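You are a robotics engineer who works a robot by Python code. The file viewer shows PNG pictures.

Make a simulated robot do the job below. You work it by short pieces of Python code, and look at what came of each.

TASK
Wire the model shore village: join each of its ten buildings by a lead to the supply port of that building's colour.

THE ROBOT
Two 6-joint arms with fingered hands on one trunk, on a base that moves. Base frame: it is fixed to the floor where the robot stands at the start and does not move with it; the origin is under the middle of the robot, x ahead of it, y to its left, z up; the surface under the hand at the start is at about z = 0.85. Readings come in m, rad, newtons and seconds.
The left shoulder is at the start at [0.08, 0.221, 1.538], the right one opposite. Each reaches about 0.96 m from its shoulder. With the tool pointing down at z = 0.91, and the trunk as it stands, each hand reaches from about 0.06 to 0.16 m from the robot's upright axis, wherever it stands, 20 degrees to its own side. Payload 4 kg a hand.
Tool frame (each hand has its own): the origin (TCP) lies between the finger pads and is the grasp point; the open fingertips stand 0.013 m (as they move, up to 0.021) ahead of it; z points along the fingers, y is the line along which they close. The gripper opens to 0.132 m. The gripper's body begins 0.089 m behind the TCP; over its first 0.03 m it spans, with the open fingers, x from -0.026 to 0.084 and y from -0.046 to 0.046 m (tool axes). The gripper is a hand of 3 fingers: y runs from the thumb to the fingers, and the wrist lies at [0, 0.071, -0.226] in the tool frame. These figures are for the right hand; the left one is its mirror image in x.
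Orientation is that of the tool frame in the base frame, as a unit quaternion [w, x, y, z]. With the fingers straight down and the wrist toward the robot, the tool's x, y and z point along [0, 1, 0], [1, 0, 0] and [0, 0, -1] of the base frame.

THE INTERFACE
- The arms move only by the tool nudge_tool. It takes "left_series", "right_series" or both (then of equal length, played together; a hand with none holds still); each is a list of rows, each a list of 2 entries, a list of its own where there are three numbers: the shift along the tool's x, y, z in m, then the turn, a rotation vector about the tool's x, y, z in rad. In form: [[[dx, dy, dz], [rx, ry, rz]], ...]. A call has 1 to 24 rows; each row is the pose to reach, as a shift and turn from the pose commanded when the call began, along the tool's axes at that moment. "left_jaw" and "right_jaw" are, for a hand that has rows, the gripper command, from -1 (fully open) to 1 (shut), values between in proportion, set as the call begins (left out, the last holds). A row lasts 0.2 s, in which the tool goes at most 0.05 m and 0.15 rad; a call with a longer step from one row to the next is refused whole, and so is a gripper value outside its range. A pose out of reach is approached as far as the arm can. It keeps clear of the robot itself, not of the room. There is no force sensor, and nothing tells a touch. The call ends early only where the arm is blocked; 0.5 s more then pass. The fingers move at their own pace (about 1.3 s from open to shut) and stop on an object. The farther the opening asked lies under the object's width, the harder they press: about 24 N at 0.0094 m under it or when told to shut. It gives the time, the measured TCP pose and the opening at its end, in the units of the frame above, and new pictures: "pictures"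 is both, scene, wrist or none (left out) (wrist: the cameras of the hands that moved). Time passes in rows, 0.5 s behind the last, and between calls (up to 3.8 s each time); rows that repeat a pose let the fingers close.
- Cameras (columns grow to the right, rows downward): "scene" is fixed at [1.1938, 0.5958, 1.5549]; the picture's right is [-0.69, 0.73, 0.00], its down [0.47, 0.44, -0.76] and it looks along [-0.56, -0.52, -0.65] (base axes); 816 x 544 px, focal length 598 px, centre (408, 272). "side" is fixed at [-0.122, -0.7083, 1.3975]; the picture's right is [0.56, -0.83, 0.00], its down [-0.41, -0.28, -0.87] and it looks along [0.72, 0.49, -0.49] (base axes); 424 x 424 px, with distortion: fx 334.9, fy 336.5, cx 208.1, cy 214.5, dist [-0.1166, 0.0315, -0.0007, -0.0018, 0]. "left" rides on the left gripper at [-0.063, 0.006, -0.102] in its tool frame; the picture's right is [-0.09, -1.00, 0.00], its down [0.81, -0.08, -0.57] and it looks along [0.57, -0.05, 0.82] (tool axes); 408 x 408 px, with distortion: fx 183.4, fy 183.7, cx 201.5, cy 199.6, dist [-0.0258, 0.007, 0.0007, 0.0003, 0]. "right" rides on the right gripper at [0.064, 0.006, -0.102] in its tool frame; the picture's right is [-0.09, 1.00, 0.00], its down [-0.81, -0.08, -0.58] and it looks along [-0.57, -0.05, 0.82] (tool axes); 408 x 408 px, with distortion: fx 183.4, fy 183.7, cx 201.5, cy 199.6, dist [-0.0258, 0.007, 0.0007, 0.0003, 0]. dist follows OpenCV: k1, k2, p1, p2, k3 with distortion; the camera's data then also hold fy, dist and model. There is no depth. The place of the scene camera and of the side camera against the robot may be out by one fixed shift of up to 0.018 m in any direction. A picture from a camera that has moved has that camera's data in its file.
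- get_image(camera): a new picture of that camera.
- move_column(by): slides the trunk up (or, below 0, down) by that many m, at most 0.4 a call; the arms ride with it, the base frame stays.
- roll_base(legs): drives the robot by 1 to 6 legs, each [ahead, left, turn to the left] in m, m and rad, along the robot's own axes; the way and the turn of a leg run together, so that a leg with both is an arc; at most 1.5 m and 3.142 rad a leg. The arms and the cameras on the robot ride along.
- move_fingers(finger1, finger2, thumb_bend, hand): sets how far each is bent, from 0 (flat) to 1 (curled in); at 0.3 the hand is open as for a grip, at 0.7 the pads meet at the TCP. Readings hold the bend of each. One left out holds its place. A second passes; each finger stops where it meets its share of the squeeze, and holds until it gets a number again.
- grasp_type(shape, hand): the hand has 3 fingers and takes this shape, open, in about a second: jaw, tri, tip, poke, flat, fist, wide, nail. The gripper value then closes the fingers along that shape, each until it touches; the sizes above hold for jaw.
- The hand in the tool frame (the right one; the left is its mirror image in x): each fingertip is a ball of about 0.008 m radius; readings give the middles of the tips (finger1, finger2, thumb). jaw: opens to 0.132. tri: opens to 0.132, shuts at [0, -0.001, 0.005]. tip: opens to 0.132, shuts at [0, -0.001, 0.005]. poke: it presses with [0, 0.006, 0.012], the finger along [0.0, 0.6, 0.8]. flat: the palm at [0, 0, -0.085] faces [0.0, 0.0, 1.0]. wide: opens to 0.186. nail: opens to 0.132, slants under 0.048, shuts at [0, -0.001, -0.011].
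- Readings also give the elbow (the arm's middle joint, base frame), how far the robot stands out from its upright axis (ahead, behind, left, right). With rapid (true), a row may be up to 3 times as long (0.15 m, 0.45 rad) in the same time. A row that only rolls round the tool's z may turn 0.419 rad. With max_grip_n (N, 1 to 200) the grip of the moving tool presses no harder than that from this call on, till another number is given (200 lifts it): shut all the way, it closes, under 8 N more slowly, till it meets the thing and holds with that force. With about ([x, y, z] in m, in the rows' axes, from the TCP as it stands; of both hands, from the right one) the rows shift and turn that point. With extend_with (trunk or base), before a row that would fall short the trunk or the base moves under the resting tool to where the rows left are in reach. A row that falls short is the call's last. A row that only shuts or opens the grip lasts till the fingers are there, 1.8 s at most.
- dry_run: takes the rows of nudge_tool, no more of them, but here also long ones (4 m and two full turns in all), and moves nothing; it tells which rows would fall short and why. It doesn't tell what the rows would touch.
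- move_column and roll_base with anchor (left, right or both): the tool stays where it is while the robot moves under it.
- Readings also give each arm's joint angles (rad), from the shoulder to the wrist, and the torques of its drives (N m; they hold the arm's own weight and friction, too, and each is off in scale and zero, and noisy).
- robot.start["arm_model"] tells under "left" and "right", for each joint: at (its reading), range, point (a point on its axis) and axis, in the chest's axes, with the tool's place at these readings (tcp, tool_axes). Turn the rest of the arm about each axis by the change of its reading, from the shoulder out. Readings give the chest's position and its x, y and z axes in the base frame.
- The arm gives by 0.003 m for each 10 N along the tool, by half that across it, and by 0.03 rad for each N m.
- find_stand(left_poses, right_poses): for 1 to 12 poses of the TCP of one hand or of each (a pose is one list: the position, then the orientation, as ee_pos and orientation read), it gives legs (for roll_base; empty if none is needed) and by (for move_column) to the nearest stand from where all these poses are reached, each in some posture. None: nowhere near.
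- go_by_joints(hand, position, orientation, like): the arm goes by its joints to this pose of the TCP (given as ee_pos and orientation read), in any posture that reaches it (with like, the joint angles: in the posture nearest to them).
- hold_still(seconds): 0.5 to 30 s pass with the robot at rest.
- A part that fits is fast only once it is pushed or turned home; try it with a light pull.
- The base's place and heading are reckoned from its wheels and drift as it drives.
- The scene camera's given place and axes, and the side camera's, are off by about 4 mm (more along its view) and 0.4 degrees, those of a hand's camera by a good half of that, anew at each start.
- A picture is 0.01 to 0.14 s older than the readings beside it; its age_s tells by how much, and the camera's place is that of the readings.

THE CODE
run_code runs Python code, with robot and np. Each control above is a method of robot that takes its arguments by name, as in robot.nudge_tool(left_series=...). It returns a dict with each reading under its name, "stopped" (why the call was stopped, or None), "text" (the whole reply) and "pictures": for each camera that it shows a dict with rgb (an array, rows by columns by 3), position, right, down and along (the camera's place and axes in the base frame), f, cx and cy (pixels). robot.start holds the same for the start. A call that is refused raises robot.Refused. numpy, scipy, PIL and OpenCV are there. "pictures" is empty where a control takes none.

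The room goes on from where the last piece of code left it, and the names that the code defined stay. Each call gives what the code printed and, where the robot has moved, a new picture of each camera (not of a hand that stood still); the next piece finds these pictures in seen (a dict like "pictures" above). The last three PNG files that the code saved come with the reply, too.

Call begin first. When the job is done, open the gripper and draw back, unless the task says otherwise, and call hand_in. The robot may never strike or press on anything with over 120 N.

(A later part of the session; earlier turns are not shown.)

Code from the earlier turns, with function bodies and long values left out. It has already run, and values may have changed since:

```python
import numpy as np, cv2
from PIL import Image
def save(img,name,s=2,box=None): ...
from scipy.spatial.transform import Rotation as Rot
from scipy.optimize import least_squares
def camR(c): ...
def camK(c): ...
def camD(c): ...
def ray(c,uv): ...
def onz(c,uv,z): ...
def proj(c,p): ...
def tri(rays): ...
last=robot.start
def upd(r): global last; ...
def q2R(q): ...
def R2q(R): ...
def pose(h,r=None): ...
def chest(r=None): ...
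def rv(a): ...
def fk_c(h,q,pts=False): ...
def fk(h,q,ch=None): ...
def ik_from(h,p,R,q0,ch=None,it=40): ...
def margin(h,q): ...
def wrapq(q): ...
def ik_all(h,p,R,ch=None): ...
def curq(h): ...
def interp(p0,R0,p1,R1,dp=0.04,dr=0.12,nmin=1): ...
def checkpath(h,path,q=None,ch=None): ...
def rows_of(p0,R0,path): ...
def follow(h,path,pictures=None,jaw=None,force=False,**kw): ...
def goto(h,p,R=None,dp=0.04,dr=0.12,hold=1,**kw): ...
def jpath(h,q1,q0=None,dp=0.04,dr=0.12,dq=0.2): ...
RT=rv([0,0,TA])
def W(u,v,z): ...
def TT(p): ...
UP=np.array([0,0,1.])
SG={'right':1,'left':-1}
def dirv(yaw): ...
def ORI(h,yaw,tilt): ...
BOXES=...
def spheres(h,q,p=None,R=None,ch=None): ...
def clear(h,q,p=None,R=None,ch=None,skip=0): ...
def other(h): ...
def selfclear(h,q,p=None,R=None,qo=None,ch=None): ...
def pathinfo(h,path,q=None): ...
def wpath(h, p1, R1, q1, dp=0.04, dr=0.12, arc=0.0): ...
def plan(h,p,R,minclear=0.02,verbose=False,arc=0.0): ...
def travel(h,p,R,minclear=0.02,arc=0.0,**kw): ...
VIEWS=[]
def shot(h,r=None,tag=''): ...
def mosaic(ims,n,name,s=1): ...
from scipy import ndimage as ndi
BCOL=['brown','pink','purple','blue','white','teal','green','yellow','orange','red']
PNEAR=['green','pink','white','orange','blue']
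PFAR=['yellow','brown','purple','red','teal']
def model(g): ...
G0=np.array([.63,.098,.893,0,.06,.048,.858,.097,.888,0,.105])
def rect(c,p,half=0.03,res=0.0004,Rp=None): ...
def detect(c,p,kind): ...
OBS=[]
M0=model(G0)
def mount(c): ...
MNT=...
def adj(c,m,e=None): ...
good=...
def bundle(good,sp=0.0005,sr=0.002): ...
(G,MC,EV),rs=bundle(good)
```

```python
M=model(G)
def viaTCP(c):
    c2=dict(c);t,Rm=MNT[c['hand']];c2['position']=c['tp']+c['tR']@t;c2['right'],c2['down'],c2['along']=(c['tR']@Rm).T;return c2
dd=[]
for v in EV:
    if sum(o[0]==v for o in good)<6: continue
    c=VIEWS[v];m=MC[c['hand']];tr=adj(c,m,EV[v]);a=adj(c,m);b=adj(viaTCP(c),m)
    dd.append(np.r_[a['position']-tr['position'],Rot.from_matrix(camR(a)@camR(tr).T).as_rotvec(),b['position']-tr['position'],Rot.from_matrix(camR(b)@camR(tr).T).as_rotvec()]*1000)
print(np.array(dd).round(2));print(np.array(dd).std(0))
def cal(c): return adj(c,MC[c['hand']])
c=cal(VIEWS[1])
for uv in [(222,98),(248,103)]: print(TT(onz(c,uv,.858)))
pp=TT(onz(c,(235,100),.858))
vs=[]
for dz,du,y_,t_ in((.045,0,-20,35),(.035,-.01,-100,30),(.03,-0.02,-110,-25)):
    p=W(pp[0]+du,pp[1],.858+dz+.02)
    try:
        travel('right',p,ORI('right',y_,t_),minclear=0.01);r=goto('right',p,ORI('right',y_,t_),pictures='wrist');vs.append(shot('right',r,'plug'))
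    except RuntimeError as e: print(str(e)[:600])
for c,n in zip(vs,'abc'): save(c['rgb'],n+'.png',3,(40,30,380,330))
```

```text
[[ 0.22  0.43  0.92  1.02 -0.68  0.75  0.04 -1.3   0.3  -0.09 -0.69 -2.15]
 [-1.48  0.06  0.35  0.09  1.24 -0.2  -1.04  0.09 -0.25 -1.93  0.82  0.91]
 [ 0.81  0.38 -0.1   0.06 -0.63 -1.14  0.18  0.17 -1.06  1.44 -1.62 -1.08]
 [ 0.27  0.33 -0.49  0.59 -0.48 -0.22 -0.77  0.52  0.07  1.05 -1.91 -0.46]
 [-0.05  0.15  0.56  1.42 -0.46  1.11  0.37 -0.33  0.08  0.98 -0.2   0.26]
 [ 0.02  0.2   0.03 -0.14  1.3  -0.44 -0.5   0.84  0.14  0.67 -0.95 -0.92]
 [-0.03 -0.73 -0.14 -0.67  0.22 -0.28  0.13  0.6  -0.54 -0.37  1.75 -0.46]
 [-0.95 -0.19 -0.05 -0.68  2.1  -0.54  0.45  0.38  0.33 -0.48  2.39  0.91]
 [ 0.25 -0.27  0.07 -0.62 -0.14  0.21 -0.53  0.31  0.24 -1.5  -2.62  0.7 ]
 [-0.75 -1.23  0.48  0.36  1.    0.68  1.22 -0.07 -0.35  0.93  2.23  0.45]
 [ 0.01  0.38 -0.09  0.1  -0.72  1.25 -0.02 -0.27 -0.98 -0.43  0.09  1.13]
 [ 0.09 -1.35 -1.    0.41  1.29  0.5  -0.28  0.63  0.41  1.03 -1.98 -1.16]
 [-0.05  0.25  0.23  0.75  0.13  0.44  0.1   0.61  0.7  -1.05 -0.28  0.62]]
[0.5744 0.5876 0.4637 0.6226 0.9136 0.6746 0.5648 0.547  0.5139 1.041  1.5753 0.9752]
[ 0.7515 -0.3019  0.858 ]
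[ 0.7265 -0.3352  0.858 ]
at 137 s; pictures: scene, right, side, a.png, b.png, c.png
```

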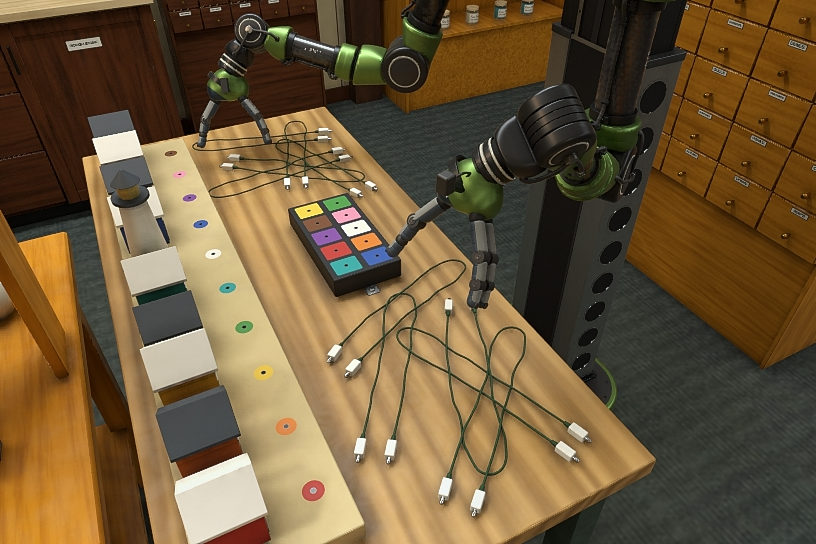

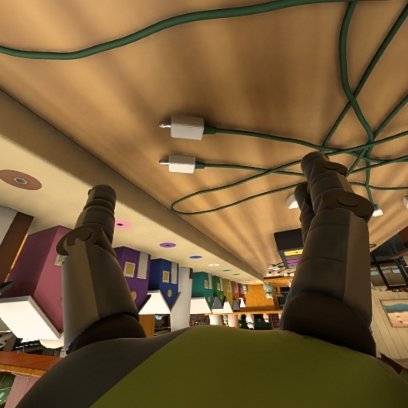

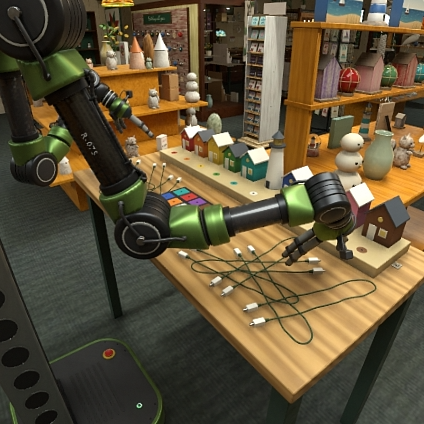

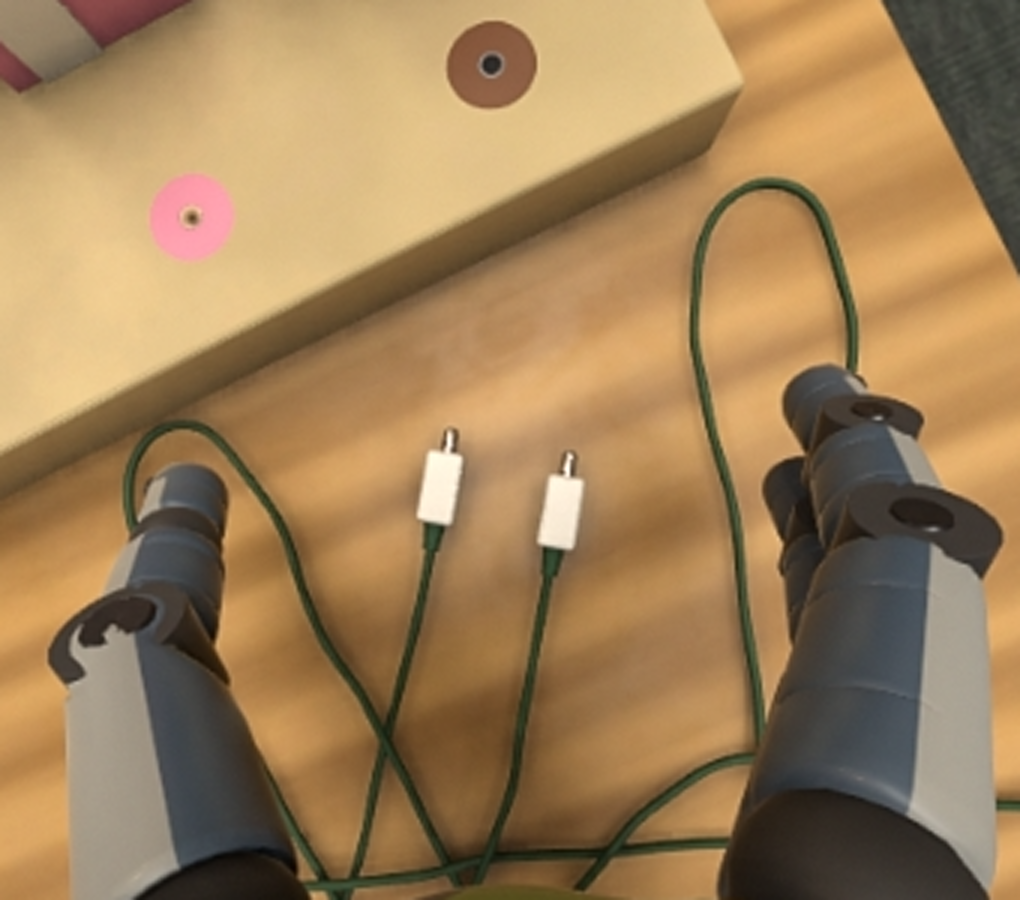

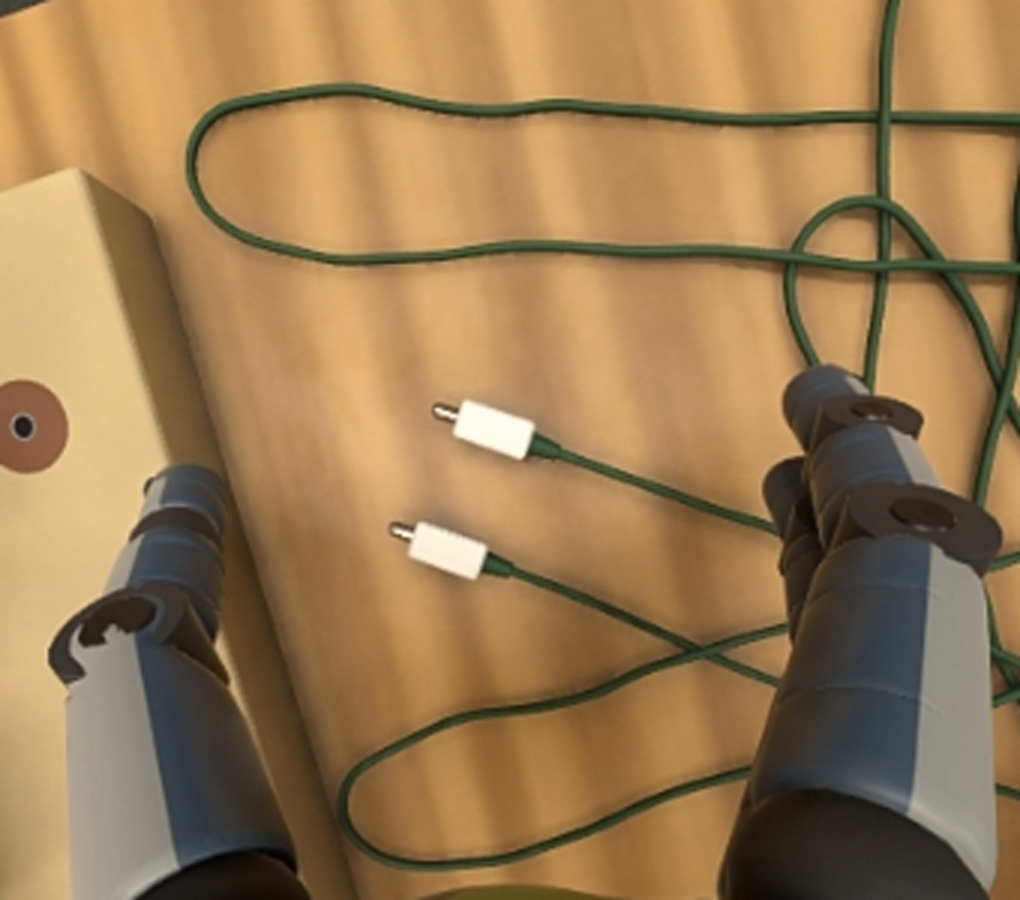

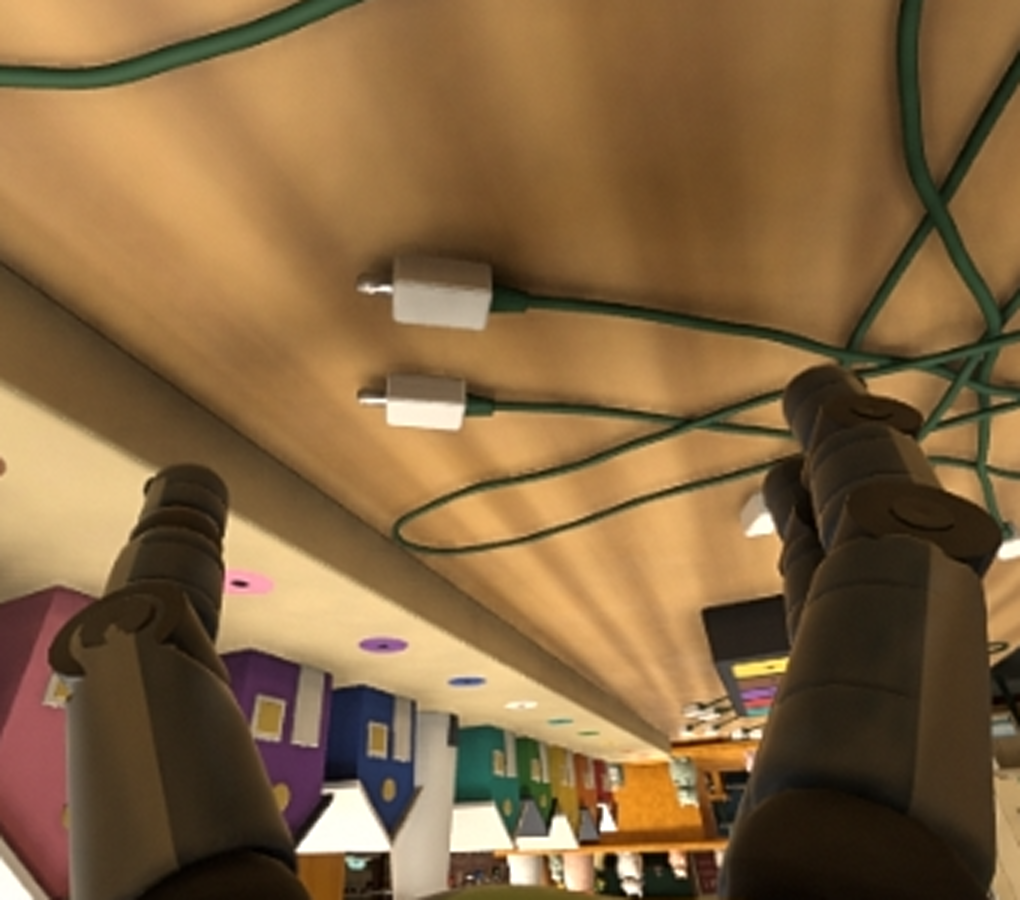

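```python
def cal(c):
    a=adj(c,MC[c['hand']]);b=adj(viaTCP(c),MC[c['hand']])
    a['position']=(a['position']+b['position'])/2
    Rm=Rot.from_matrix([camR(a),camR(b)]).mean([.65,.35]).as_matrix();a['right'],a['down'],a['along']=Rm.T
    return a
CORN=np.array([[i,j,k] for i in(-.5,.5) for j in(-.5,.5) for k in(-.5,.5)])
from scipy.spatial import ConvexHull
def sil_points(c,p,R,dim,n=7):
    X=CORN*dim;uv=proj(c,p+X@R.T);hv=ConvexHull(uv).vertices;out=[];cen=uv.mean(0)
    for a,b in zip(hv,np.roll(hv,-1)):
        d=uv[b]-uv[a];L=np.linalg.norm(d)
        if L<3.5: continue
        nn=np.array([d[1],-d[0]])/L
        if nn@(uv[a]-cen)<0: nn=-nn
        m=max(2,int(L/1.5))
        for t in np.linspace(1.3/L+.05,1-1.3/L-.05,m): out.append((CORN[a]*(1-t)+CORN[b]*t,nn))
    return out
def white(c): 
    im=c['rgb'].astype(np.float32);return im.min(2)
def edge_obs(c,p,R,dim,rng=3.0,thr=14):
    Wc=white(c);o=[];s=np.arange(-rng-1,rng+1.01,0.25)
    for X,nn in sil_points(c,p,R,dim):
        uv=proj(c,p+R@(X*dim));pts=uv+s[:,None]*nn
        v=ndi.map_coordinates(Wc,[pts[:,1],pts[:,0]],order=3,prefilter=False,mode='nearest')
        g=(v[:-4]-v[4:]);sg=s[2:-2];i=int((g*np.exp(-sg**2/(2*(rng*1.2)**2))).argmax())
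        if 0<i<len(g)-1 and g[i]>thr and v[max(0,i-2)]>85:
            den=g[i-1]-2*g[i]+g[i+1];off=np.clip(0.5*(g[i-1]-g[i+1])/den,-1,1) if den<0 else 0
            o.append((X,nn,uv+nn*(sg[i]+off*.25)))
    return o
def draw_plug(c,p,R,dim,s=8,half=34,extra=None):
    uv0=np.round(proj(c,p)).astype(int);Mx=np.array([[s,0,-(uv0[0]-half)*s],[0,s,-(uv0[1]-half)*s]],float)
    im=cv2.warpAffine(c['rgb'],Mx,(2*half*s,2*half*s),flags=cv2.INTER_CUBIC)
    f=lambda X:tuple(np.round(Mx@np.r_[proj(c,X),1]).astype(int).tolist())
    for a in range(8):
        for b in range(a):
            if np.abs(CORN[a]-CORN[b]).sum()==1: cv2.line(im,f(p+R@(CORN[a]*dim)),f(p+R@(CORN[b]*dim)),(255,0,0),1,cv2.LINE_AA)
    cv2.line(im,f(p+R[:,0]*dim[0]/2),f(p+R[:,0]*(dim[0]/2+PINL)),(0,255,255),1,cv2.LINE_AA)
    for X in (extra or []): cv2.drawMarker(im,f(X),(255,0,255),cv2.MARKER_CROSS,14,1)
    return im
PINL=0.009
cs=[cal(c) for c in vs]
px=[[(40+441/3,30+487/3),(40+562/3,30+513/3)],[(40+447/3,30+550/3),(40+494/3,30+430/3)],[(40+425/3,30+402/3),(40+441/3,30+293/3)]]
ims=[]
for j in(0,1):
    p,e=tri([ray(c,x[j]) for c,x in zip(cs,px)]);print(TT(p),e)
    R=RT@rv([0,0,np.radians(-35)]);dim=np.array([.024,.013,.013]);sh=np.zeros((3,2))
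    for it in range(6):
        ob=[edge_obs(c,p,R,dim,3 if it<3 else 1.5) for c in cs]
        def res(x):
            r=[]
            for i,(c,o) in enumerate(zip(cs,ob)):
                X=np.array([a[0] for a in o]);N=np.array([a[1] for a in o]);U=np.array([a[2] for a in o])
                r.append(((proj(c,p+x[:3]+(X*x[6:9])@(R@rv(x[3:6])).T)+x[9+2*i:11+2*i]-U)*N).sum(1)/0.2)
            return np.concatenate(r+[x[9:]/0.5,x[3:5]/0.02])
        s=least_squares(res,np.r_[np.zeros(6),dim,np.zeros(6)],loss='soft_l1',x_scale=[.001]*3+[.05]*3+[.001]*3+[1]*6)
        p=p+s.x[:3];R=R@rv(s.x[3:6]);dim=s.x[6:9]
    print(TT(p),dim,np.degrees(Rot.from_matrix(RT.T@R).as_euler('ZYX')),s.x[9:])
    ims+=[draw_plug(c,p,R,dim,7,30) for c in cs]
mosaic(ims,3,'a.png')
```

```text
[ 0.7507 -0.2989  0.8566] [np.float64(0.001359651939615839), np.float64(0.0014405768048921898), np.float64(0.00011728068097724343)]
[ 0.7507 -0.2993  0.8617] [0.0244 0.0122 0.0009] [-34.5912  -0.1998  -1.2604] [ 0.7075  0.5191 -0.2099  0.6694 -0.2404 -0.0654]
[ 0.725  -0.334   0.8569] [np.float64(0.0016263268811746328), np.float64(0.0016009732724120694), np.float64(0.00041066429882385616)]
[ 0.7256 -0.3342  0.8613] [ 0.0245  0.0121 -0.0009] [-33.8626   0.3534  -1.072 ] [ 0.3746  0.5102 -0.3063  1.159  -0.145   0.0672]
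at 137 s; pictures: a.png
```

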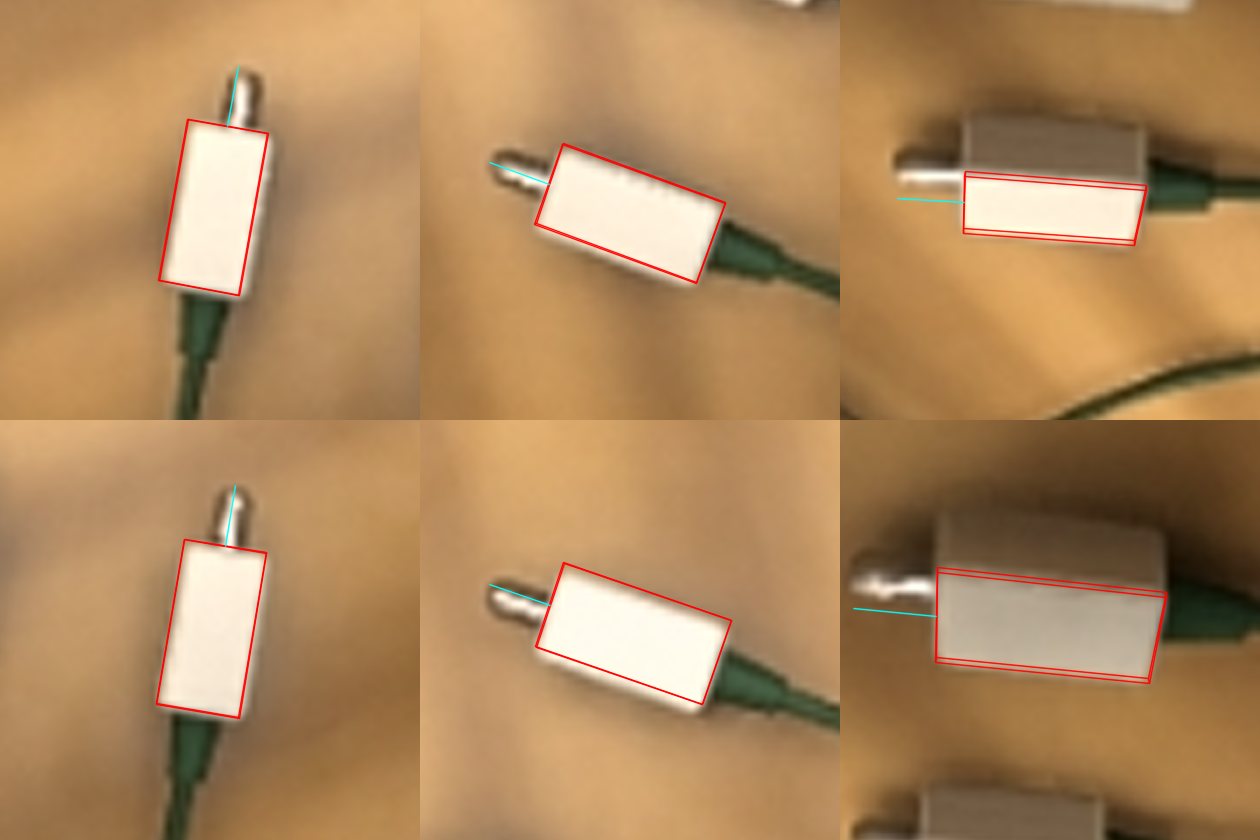

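```python
goto('right',pose('right')[0]+UP*0.08)
pR=W(.66,.06,1.05)
travel('right',pR,ORI('right',0,45))
Rr=pose('right')[1]
def lookpose(h,target,yaw,tilt,dist):
    R=ORI(h,yaw,tilt);t,Rm=MNT[h];cam=target-R@Rm[:,2]*dist;return cam-R@t,R
opts=[]
for yaw in range(-180,180,15):
    for tilt in(-45,-30,0,30,60,90,110):
        p,R=lookpose('left',pR-Rr[:,2]*0.03,yaw,tilt,0.24);so=ik_all('left',p,R)
        if so and margin('left',so[0])>0.15 and clear('left',so[0],p,R)[0]>0.03 and selfclear('left',so[0],p,R)>0.03:
            opts.append((abs((R@MNT['left'][1][:,2])@Rr[:,0]),yaw,tilt))
opts.sort(reverse=True);print(opts[:6])
```

```text
[(np.float64(0.726155015263213), 45, -30), (np.float64(0.7085533382102962), 30, -45), (np.float64(0.5903314111056035), 45, -45), (np.float64(0.5875329131623575), 60, -30), (np.float64(0.4402205238572997), 60, -45), (np.float64(0.42915799797201826), 75, -30)]
at 149 s; pictures: scene, right, side
```

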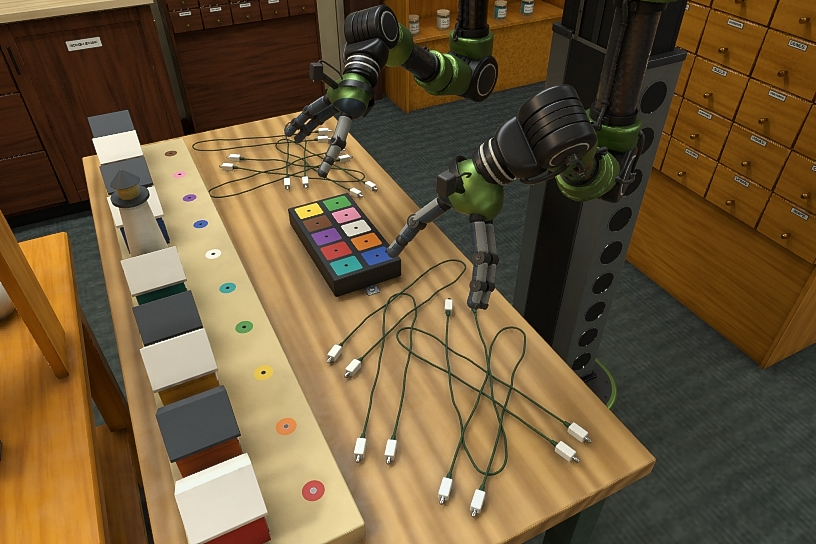

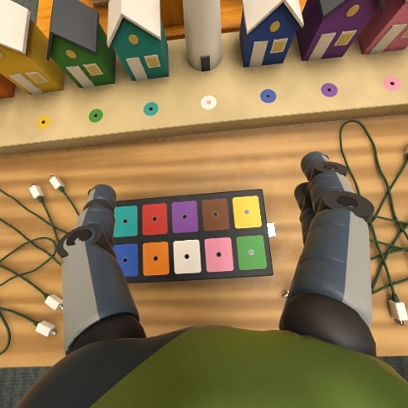

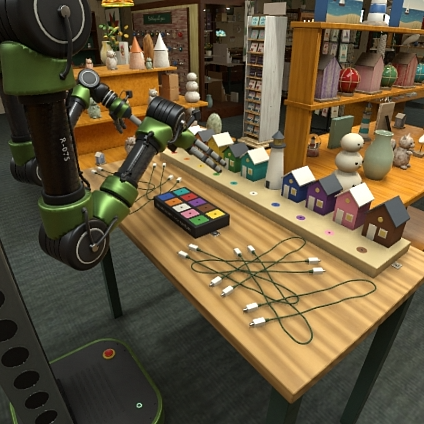

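```python
pR=W(.62,.02,1.0)
travel('right',pR,ORI('right',-100,0))
Rr=pose('right')[1]
p,R=lookpose('left',pR-Rr[:,2]*0.025,90,-45,0.2)
travel('left',p,R)
ims=[]
def two(r=None):
    a=robot.get_image(camera='left')['pictures']['left']['rgb'];b=robot.get_image(camera='right')['pictures']['right']['rgb']
    return [a[110:310,100:300],b[110:310,120:320]]
r=upd(robot.move_fingers(finger2=0.62,thumb_bend=0.62,hand='right'))
for b in(0,0.15,0.45,0.6,0.7,0.8,0.9,1.0):
    r=upd(robot.move_fingers(finger1=b,hand='right'));print(b,r['right_bend'],r['right_fingertips'],r['right_grip_width'])
    if b in(0,0.6,0.8,1.0): ims+=two()
mosaic(ims,4,'a.png',2)
```

```text
0 [0.01, 0.62, 0.62] [[0.0118, 0.1026, -0.0126], [-0.012, 0.0213, 0.0042], [0.0002, -0.0221, 0.0043]] 0.1116
0.15 [0.14, 0.62, 0.62] [[0.0116, 0.0899, -0.0028], [-0.012, 0.0213, 0.0042], [0.0002, -0.0221, 0.0043]] 0.0986
0.45 [0.38, 0.62, 0.62] [[0.0122, 0.0606, 0.0057], [-0.012, 0.0213, 0.0042], [0.0002, -0.0221, 0.0043]] 0.0691
0.6 [0.6, 0.62, 0.62] [[0.0123, 0.024, 0.005], [-0.012, 0.0213, 0.0042], [0.0002, -0.0221, 0.0043]] 0.0334
0.7 [0.7, 0.62, 0.62] [[0.0123, 0.0077, 0.0049], [-0.012, 0.0213, 0.0042], [0.0002, -0.0221, 0.0043]] 0.0177
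0.8 [0.8, 0.62, 0.62] [[0.0126, -0.009, -0.0079], [-0.012, 0.0213, 0.0042], [0.0002, -0.0221, 0.0043]] 0.0067
0.9 [0.89, 0.62, 0.62] [[0.0126, -0.0182, -0.0236], [-0.012, 0.0213, 0.0042], [0.0002, -0.0221, 0.0043]] 0.0156
1.0 [0.99, 0.62, 0.62] [[0.0114, -0.0218, -0.043], [-0.012, 0.0213, 0.0042], [0.0002, -0.0221, 0.0043]] 0.0332
at 178 s; pictures: scene, right, left, side, a.png
```

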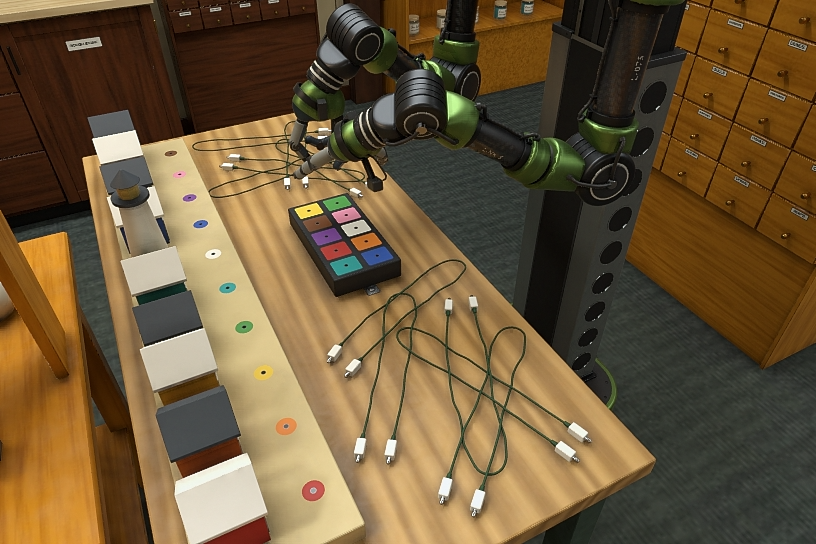

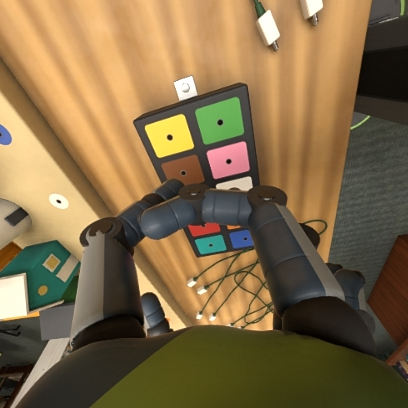

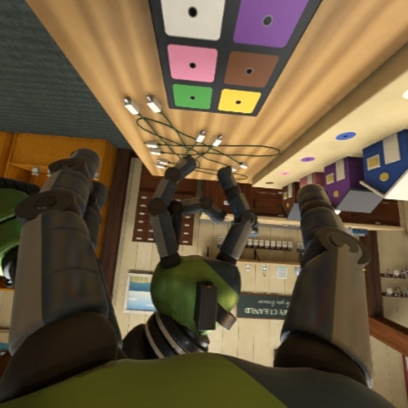

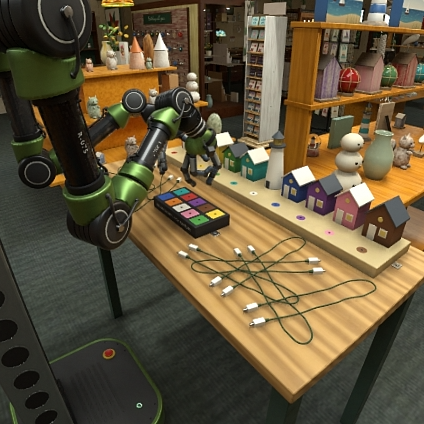

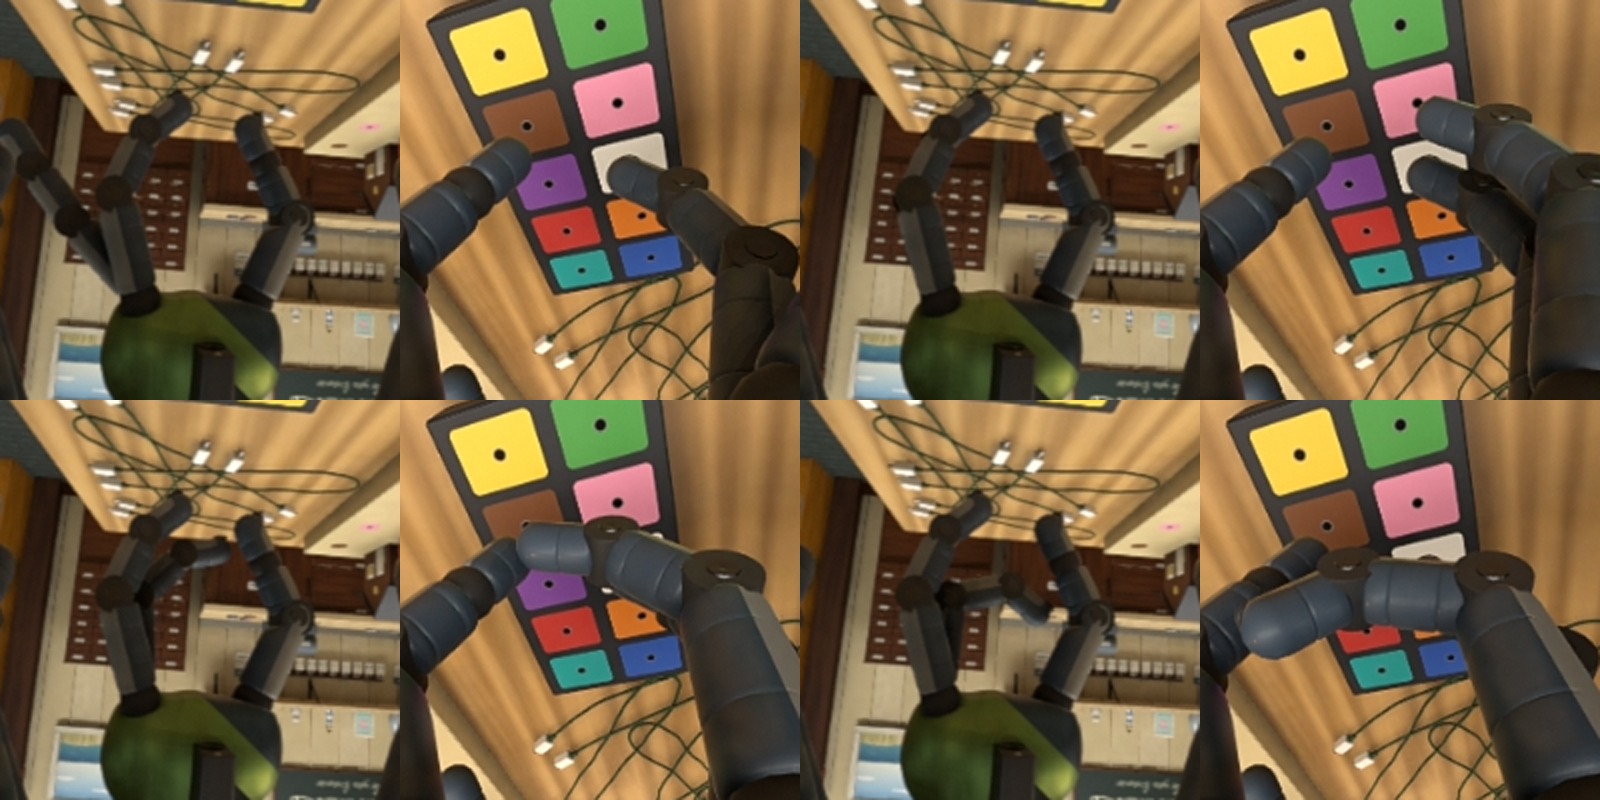

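```python
c=cs[2];p2=W(.7256,-.3342,.8613);R2=RT@rv([0,0,np.radians(-33.86)])
ims=[]
for H in(.010,.012,.014): ims.append(draw_plug(c,p2-UP*H/2,R2,np.array([.024,.012,H]),8,30))
mosaic(ims,3,'a.png')
# table height from cord / grain features: triangulate pin tips
for px_ in ([(40+451/3,30+431/3),(40+391/3,30+528/3),(40+359/3,30+397/3)],[(40+571/3,30+452/3),(40+433/3,30+409/3),(40+358/3,30+283/3)]):
    p,e=tri([ray(c,np.array(x)-1/3) for c,x in zip(cs,px_)]);print(TT(p),np.array(e))
upd(robot.move_fingers(finger1=0.55,thumb_bend=0.55,hand='right'))
upd(robot.move_fingers(finger2=1,hand='right'));upd(robot.hold_still(seconds=1))
ims=[]
for b in(0.6,0.64,0.66,0.68,0.7,0.72,0.75):
    r=upd(robot.move_fingers(finger1=b,thumb_bend=b,hand='right'));print(b,r['right_bend'],r['right_fingertips'],r['right_grip_width'])
    if b in(0.66,0.75): ims+=two()
mosaic(ims,4,'b.png',2)
```

```text
[ 0.768  -0.3109  0.8562] [0.0011 0.0008 0.0006]
[ 0.7433 -0.346   0.8556] [0.0011 0.0011 0.0002]
0.6 [0.6, 1.0, 0.6] [[0.0117, 0.0253, 0.0052], [-0.0124, -0.0214, -0.0439], [-0.0006, -0.0257, 0.0038]] 0.0367
0.64 [0.64, 1.0, 0.64] [[0.0116, 0.0183, 0.0054], [-0.0124, -0.0214, -0.0439], [0.0003, -0.0192, 0.0039]] 0.0236
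0.66 [0.66, 1.0, 0.65] [[0.012, 0.0153, 0.0055], [-0.0124, -0.0214, -0.0439], [0.0004, -0.0163, 0.0036]] 0.0179
0.68 [0.68, 1.0, 0.68] [[0.0122, 0.0111, 0.004], [-0.0124, -0.0214, -0.0439], [0.0004, -0.0123, 0.0042]] 0.0112
0.7 [0.7, 1.0, 0.7] [[0.0113, 0.0072, 0.0051], [-0.0124, -0.0214, -0.0439], [0.0003, -0.0088, 0.0046]] 0.0059
0.72 [0.72, 1.0, 0.72] [[0.0115, 0.0045, 0.0025], [-0.0124, -0.0214, -0.0439], [0.0005, -0.0076, 0.0029]] 0.001
0.75 [0.73, 1.0, 0.74] [[0.011, 0.0025, 0.0007], [-0.0123, -0.0212, -0.0442], [-0.0002, -0.0041, 0.0018]] 0.0
at 188 s; pictures: scene, right, side, a.png, b.png
```

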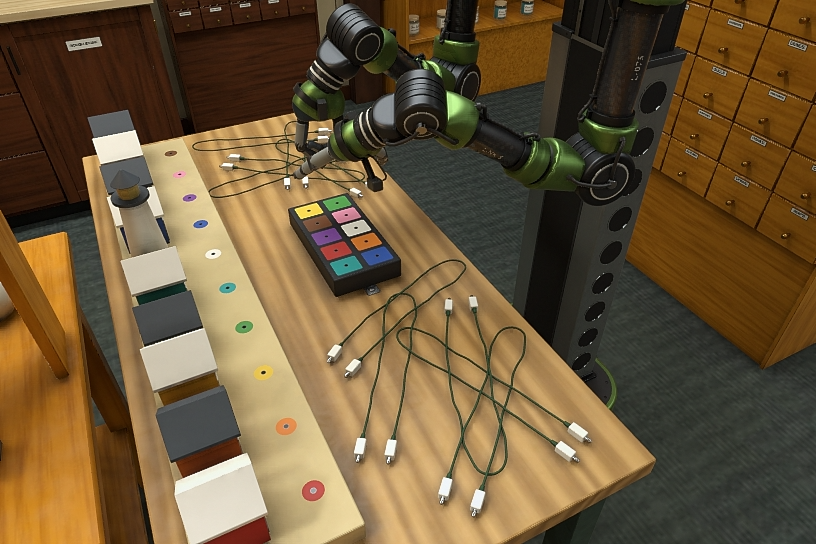

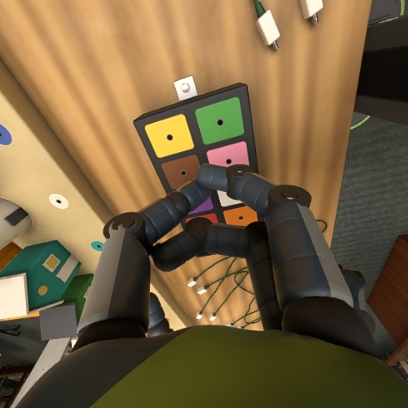

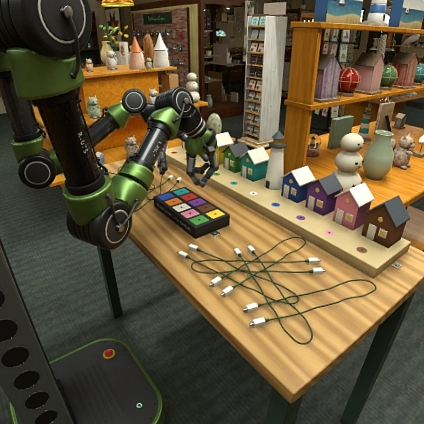

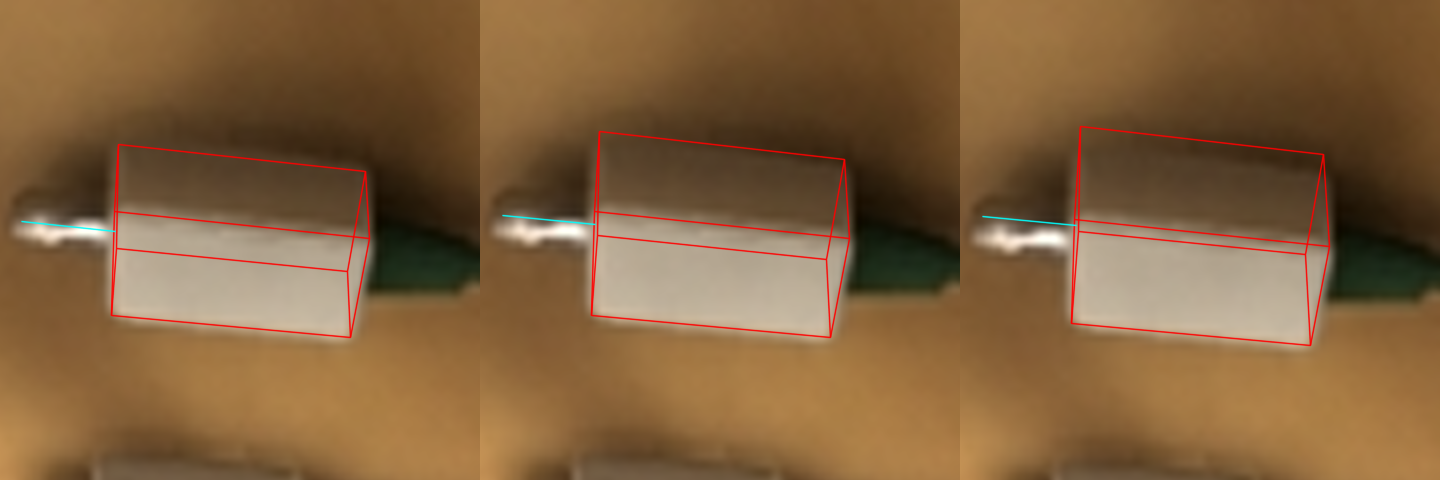

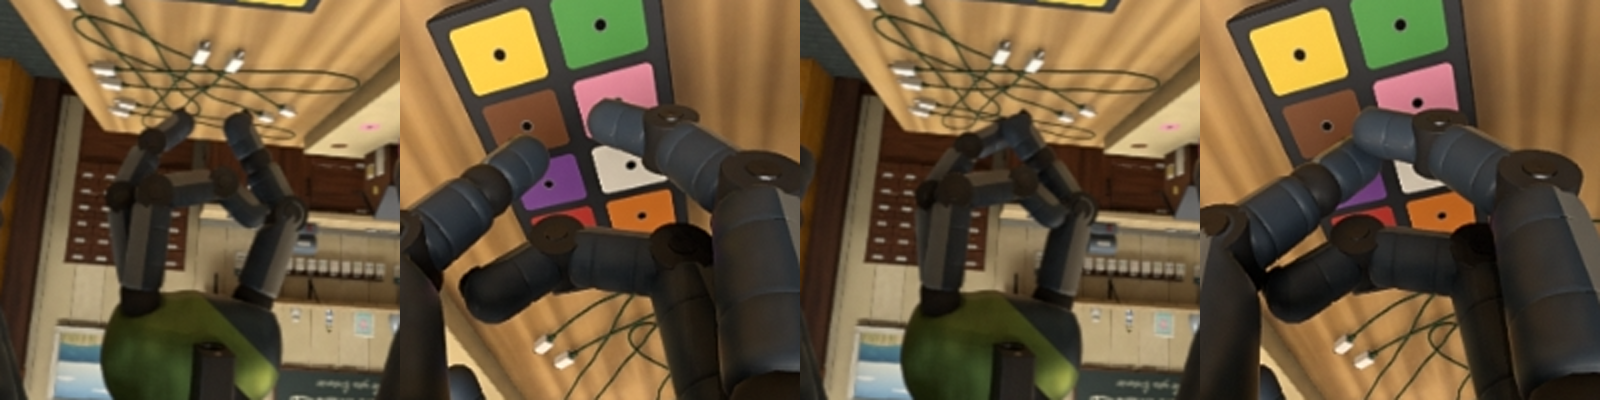

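```python
r=upd(robot.move_fingers(finger1=0.67,thumb_bend=0.67,hand='right'));print(r['right_fingertips'],r['right_grip_width'])
cl=cal(shot('left'));cr=cal(shot('right'))
tp,tR=pose('right')
def grid(c,x,s=5,box=(120,130,290,300)):
    im=cv2.resize(c['rgb'][box[1]:box[3],box[0]:box[2]],None,fx=s,fy=s,interpolation=cv2.INTER_CUBIC)
    im=(255*(im/255.)**0.6).astype(np.uint8)
    for y in np.arange(-.06,.061,.01):
        for z in np.arange(-.08,.021,.01):
            uv=(proj(c,tp+tR@np.array([x,y,z]))-box[:2]+.5)*s-.5
            cv2.circle(im,tuple(np.round(uv).astype(int).tolist()),4 if abs(y)<1e-6 or abs(z)<1e-6 else 2,(255,0,0),-1)
    for t in r['right_fingertips']:
        X=tp+tR@np.array(t);uv=(proj(c,X)-box[:2]+.5)*s-.5
        cv2.circle(im,tuple(np.round(uv).astype(int).tolist()),int(0.008*183*s/((X-c['position'])@c['along'])),(0,255,255),1)
    return im
Image.fromarray(np.hstack([grid(cl,-0.02),grid(cr,-0.004)])).save('a.png')
```

```text
[[0.0123, 0.0127, 0.0051], [-0.0123, -0.0212, -0.0442], [0.0, -0.0136, 0.0039]] 0.014
at 189 s; pictures: scene, right, side, a.png
```

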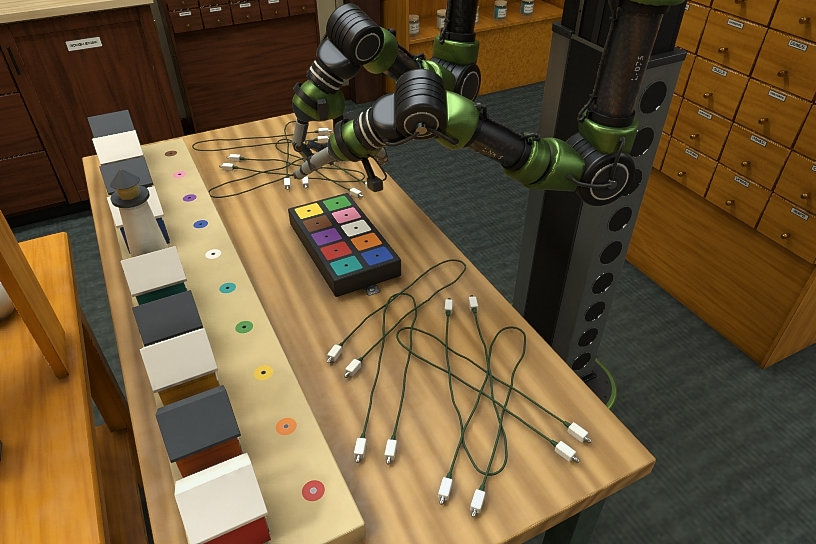

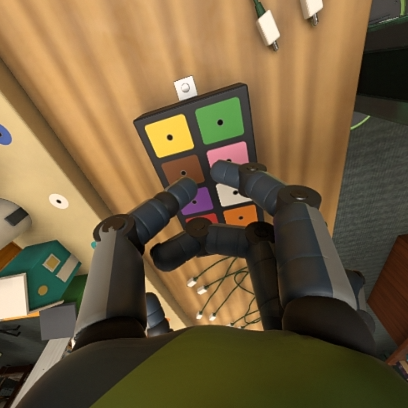

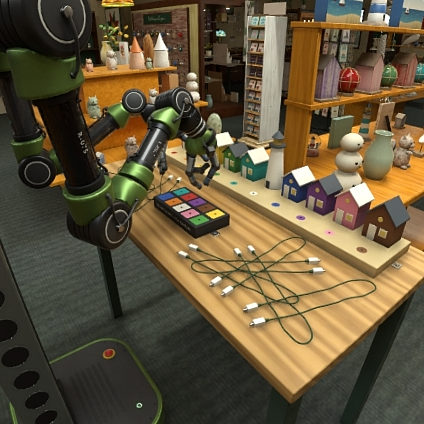

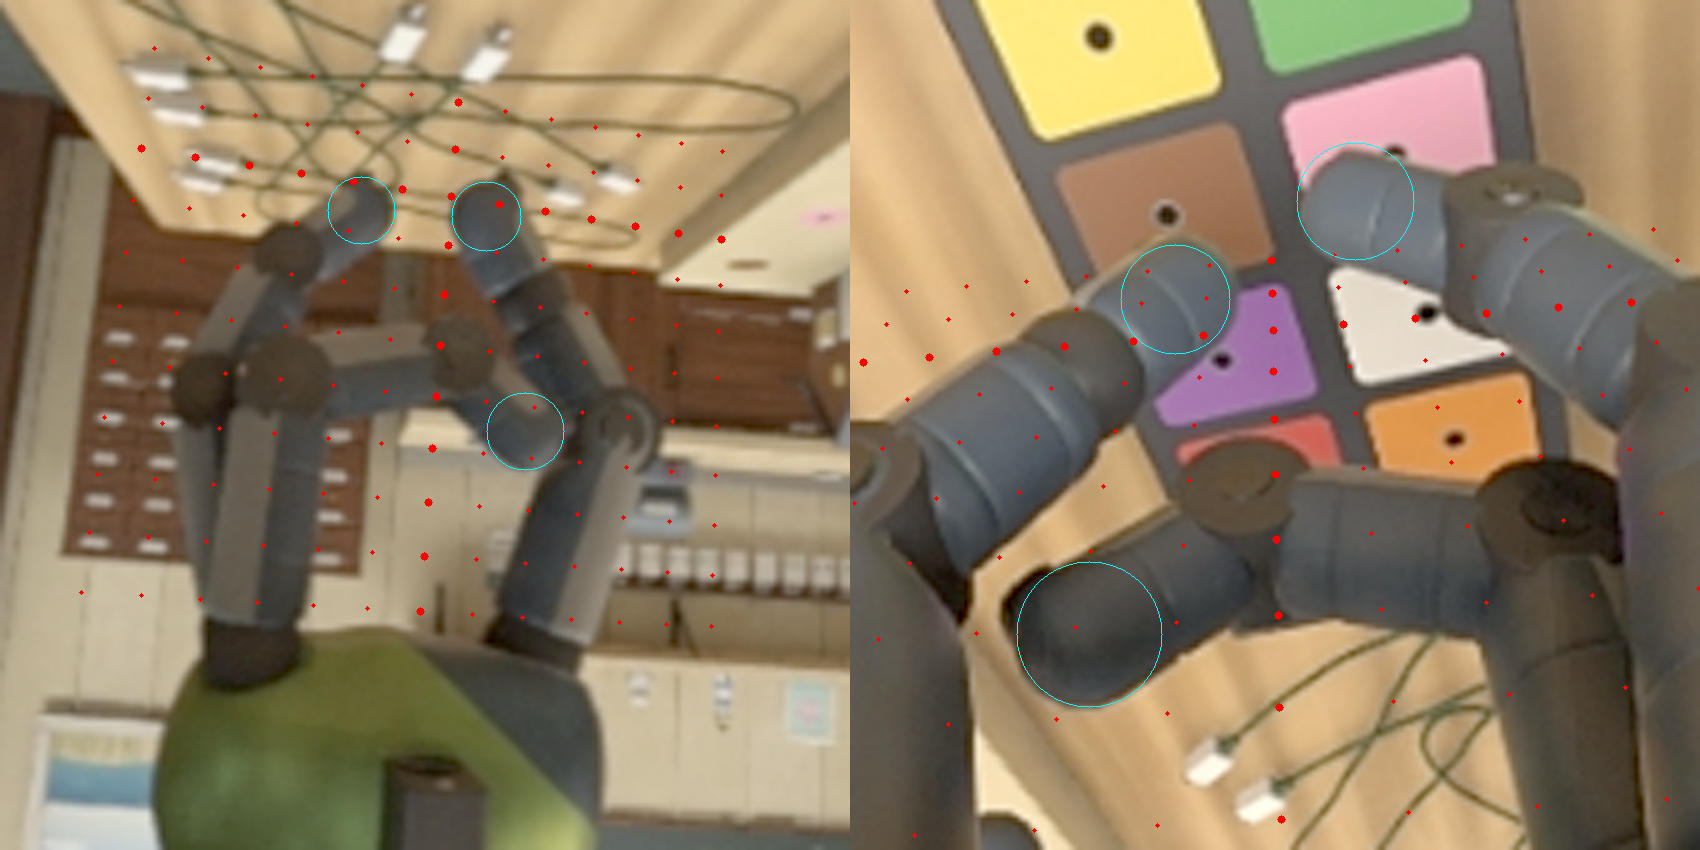

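```python
ZT=0.851
upd(robot.grasp_type(shape='wide',hand='right'));upd(robot.grasp_type(shape='wide',hand='left'))
travel('left',W(.62,.42,1.05),ORI('left',20,35))
def handmask(c):
    m=np.ones((408,408),np.uint8);return m
def survey(h,lst,z=0.99,tag='sv'):
    out=[]
    for u_,v_,y_ in lst:
        p,R=lookpose(h,W(u_,v_,ZT),y_,35,z-ZT+0.06)
        try: r=travel(h,p,R,pictures='wrist',minclear=0.012);out.append(cal(shot(h,r,tag)))
        except RuntimeError as e: print(u_,v_,y_,str(e)[:200])
    return out
svR=survey('right',[(.58,-.2,-20),(.57,-.31,-40)],0.95)
travel('right',W(.62,-.25,1.05),ORI('right',-20,35))
svL=survey('left',[(.56,.5,40),(.58,.38,20)],0.95)
travel('left',W(.62,.45,1.05),ORI('left',20,35))
mosaic([c['rgb'][40:330,50:350] for c in svR],2,'a.png',3)
mosaic([c['rgb'][40:330,50:350] for c in svL],2,'b.png',3)
```

```text
Traceback (most recent call last):
  File "code18", line 4, in <module>
    travel('left',W(.62,.42,1.05),ORI('left',20,35))
    ~~~~~~^^^^^^^^^^^^^^^^^^^^^^^^^^^^^^^^^^^^^^^^^^
  File "code8", line 66, in travel
    r=follow(h,pa+[pa[-1]],**kw)
  File "code4", line 47, in follow
    r=upd(robot.nudge_tool(**a))
          ~~~~~~~~~~~~~~~~^^^^^
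Refused: row 1 steps farther than a row can; nothing moved
at 195 s; pictures: scene, right, left, side
```

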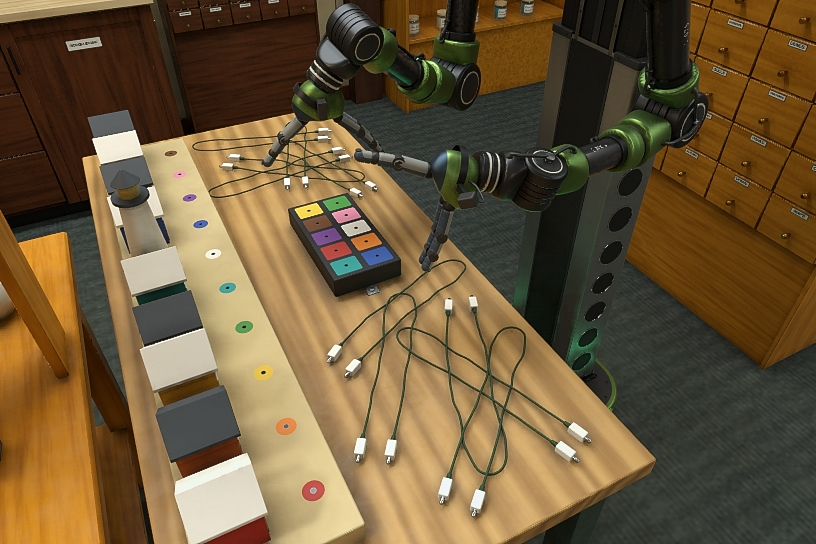

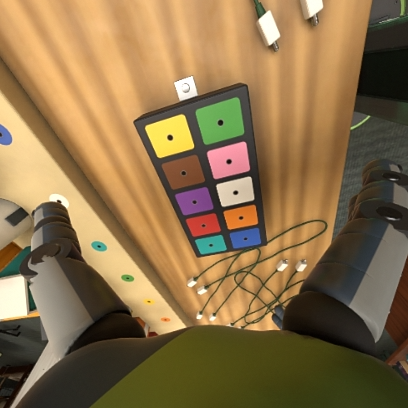

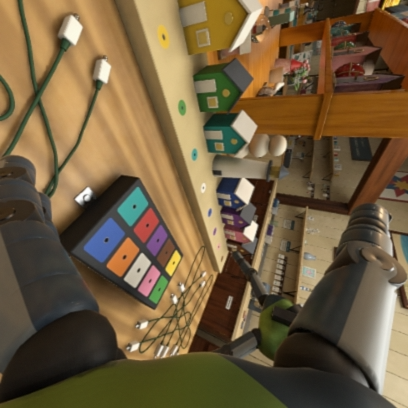

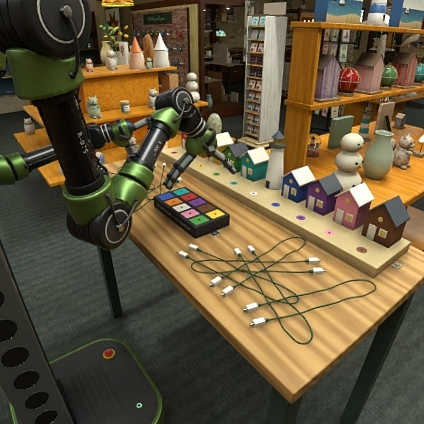

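```python
def follow(h,path,pictures=None,jaw=None,force=False,**kw):
    c=checkpath(h,path)
    if not force and (c['margin']<0.02 or c['err']>2e-3 or c['jump']>0.8): raise RuntimeError('bad path %s'%c)
    i=0;p0,R0=pose(h)
    while i<len(path):
        seg=path[i:i+24];i+=24
        a={h+'_series':rows_of(p0,R0,seg)};a.update(kw)
        if jaw is not None:a[h+'_jaw']=jaw
        if pictures and i>=len(path):a['pictures']=pictures
        r=upd(robot.nudge_tool(**a));p0,R0=seg[-1]
        if r['stopped']: break
    return r
HS=np.array([[.012,.02,.005,.008],[-.012,.02,.005,.008],[0,-.02,.004,.008],[.012,.048,-.037,.010],[-.012,.035,-.04,.010],[0,-.042,-.04,.010],
 [.012,.04,-.085,.013],[-.012,.04,-.085,.013],[0,-.028,-.085,.014],[0,.015,-.115,.033],[0,-.02,-.11,.03],[.064,.006,-.107,.02],[0,.035,-.17,.042],[0,.071,-.226,.068]])
def spheres(h,q,p=None,R=None,ch=None):
    c,Rc=ch or chest();pp,RR,PP,AX=fk_c(h,q,True)
    if p is None: p,R=c+Rc@pp,Rc@RR
    S_=HS.copy();S_[:,0]*=SG[h];S_[:3,:3]=last[h+'_fingertips'];S_[:,:3]=p+S_[:,:3]@R.T
    e=c+Rc@PP[3];w=S_[-1,:3];sh=c+Rc@PP[1]
    ex=[np.r_[e+(w-e)*t,r] for t,r in((0,.08),(.25,.065),(.5,.055),(.75,.055))]+[np.r_[sh+(e-sh)*t,.065] for t in(.4,.7)]
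    return np.vstack([S_,ex])
BOXES.update(table=(0.42,1.05,-.52,.73,.851),box=(.56,.695,-.03,.23,.892),board=(.805,1.03,-.44,.64,.886))
goto('left',pose('left')[0]+UP*0.04)
travel('left',W(.62,.42,1.05),ORI('left',20,35))
def survey(h,lst,z=0.99,tag='sv'):
    out=[]
    for u_,v_,y_ in lst:
        p,R=lookpose(h,W(u_,v_,ZT),y_,35,z-ZT+0.06)
        try: r=travel(h,p,R,pictures='wrist',minclear=0.012);out.append(cal(shot(h,r,tag)))
        except RuntimeError as e: print(u_,v_,y_,str(e)[:200])
    return out
goto('right',pose('right')[0]+UP*0.04)
svR=survey('right',[(.61,-.2,-20),(.58,-.31,-40)],0.96)
travel('right',W(.62,-.25,1.05),ORI('right',-20,35))
svL=survey('left',[(.57,.52,40),(.59,.39,20)],0.96)
travel('left',W(.62,.45,1.05),ORI('left',20,35))
mosaic([c['rgb'][40:330,50:350] for c in svR],2,'a.png',3)
mosaic([c['rgb'][40:330,50:350] for c in svL],2,'b.png',3)
```

```text
travel left slerp off by 0.1282115091743239 [ 0.208 -0.586  0.     2.368 -1.464  0.546 -1.747]
travel right wrist off by 0.06621831072959918 [ 0.209 -0.557  0.     2.117 -1.906  0.562 -2.073]
travel right slerp off by 0.17420335543794224 [ 0.209 -0.557  0.     2.117 -1.908  0.562 -2.073]
travel right slerp off by 0.1522479136458446 [ 0.209 -0.557  0.     2.117 -1.908  0.562 -2.073]
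travel left slerp off by 0.29950330320268465 [ 0.209 -0.586  0.     2.367 -1.461  0.548 -1.752]
travel left slerp off by 0.21145344761977586 [ 0.209 -0.586  0.     2.367 -1.461  0.548 -1.752]
travel left slerp off by 0.15790798995662825 [ 0.209 -0.586  0.     2.367 -1.461  0.548 -1.752]
at 205 s; pictures: scene, right, left, side, a.png, b.png
```

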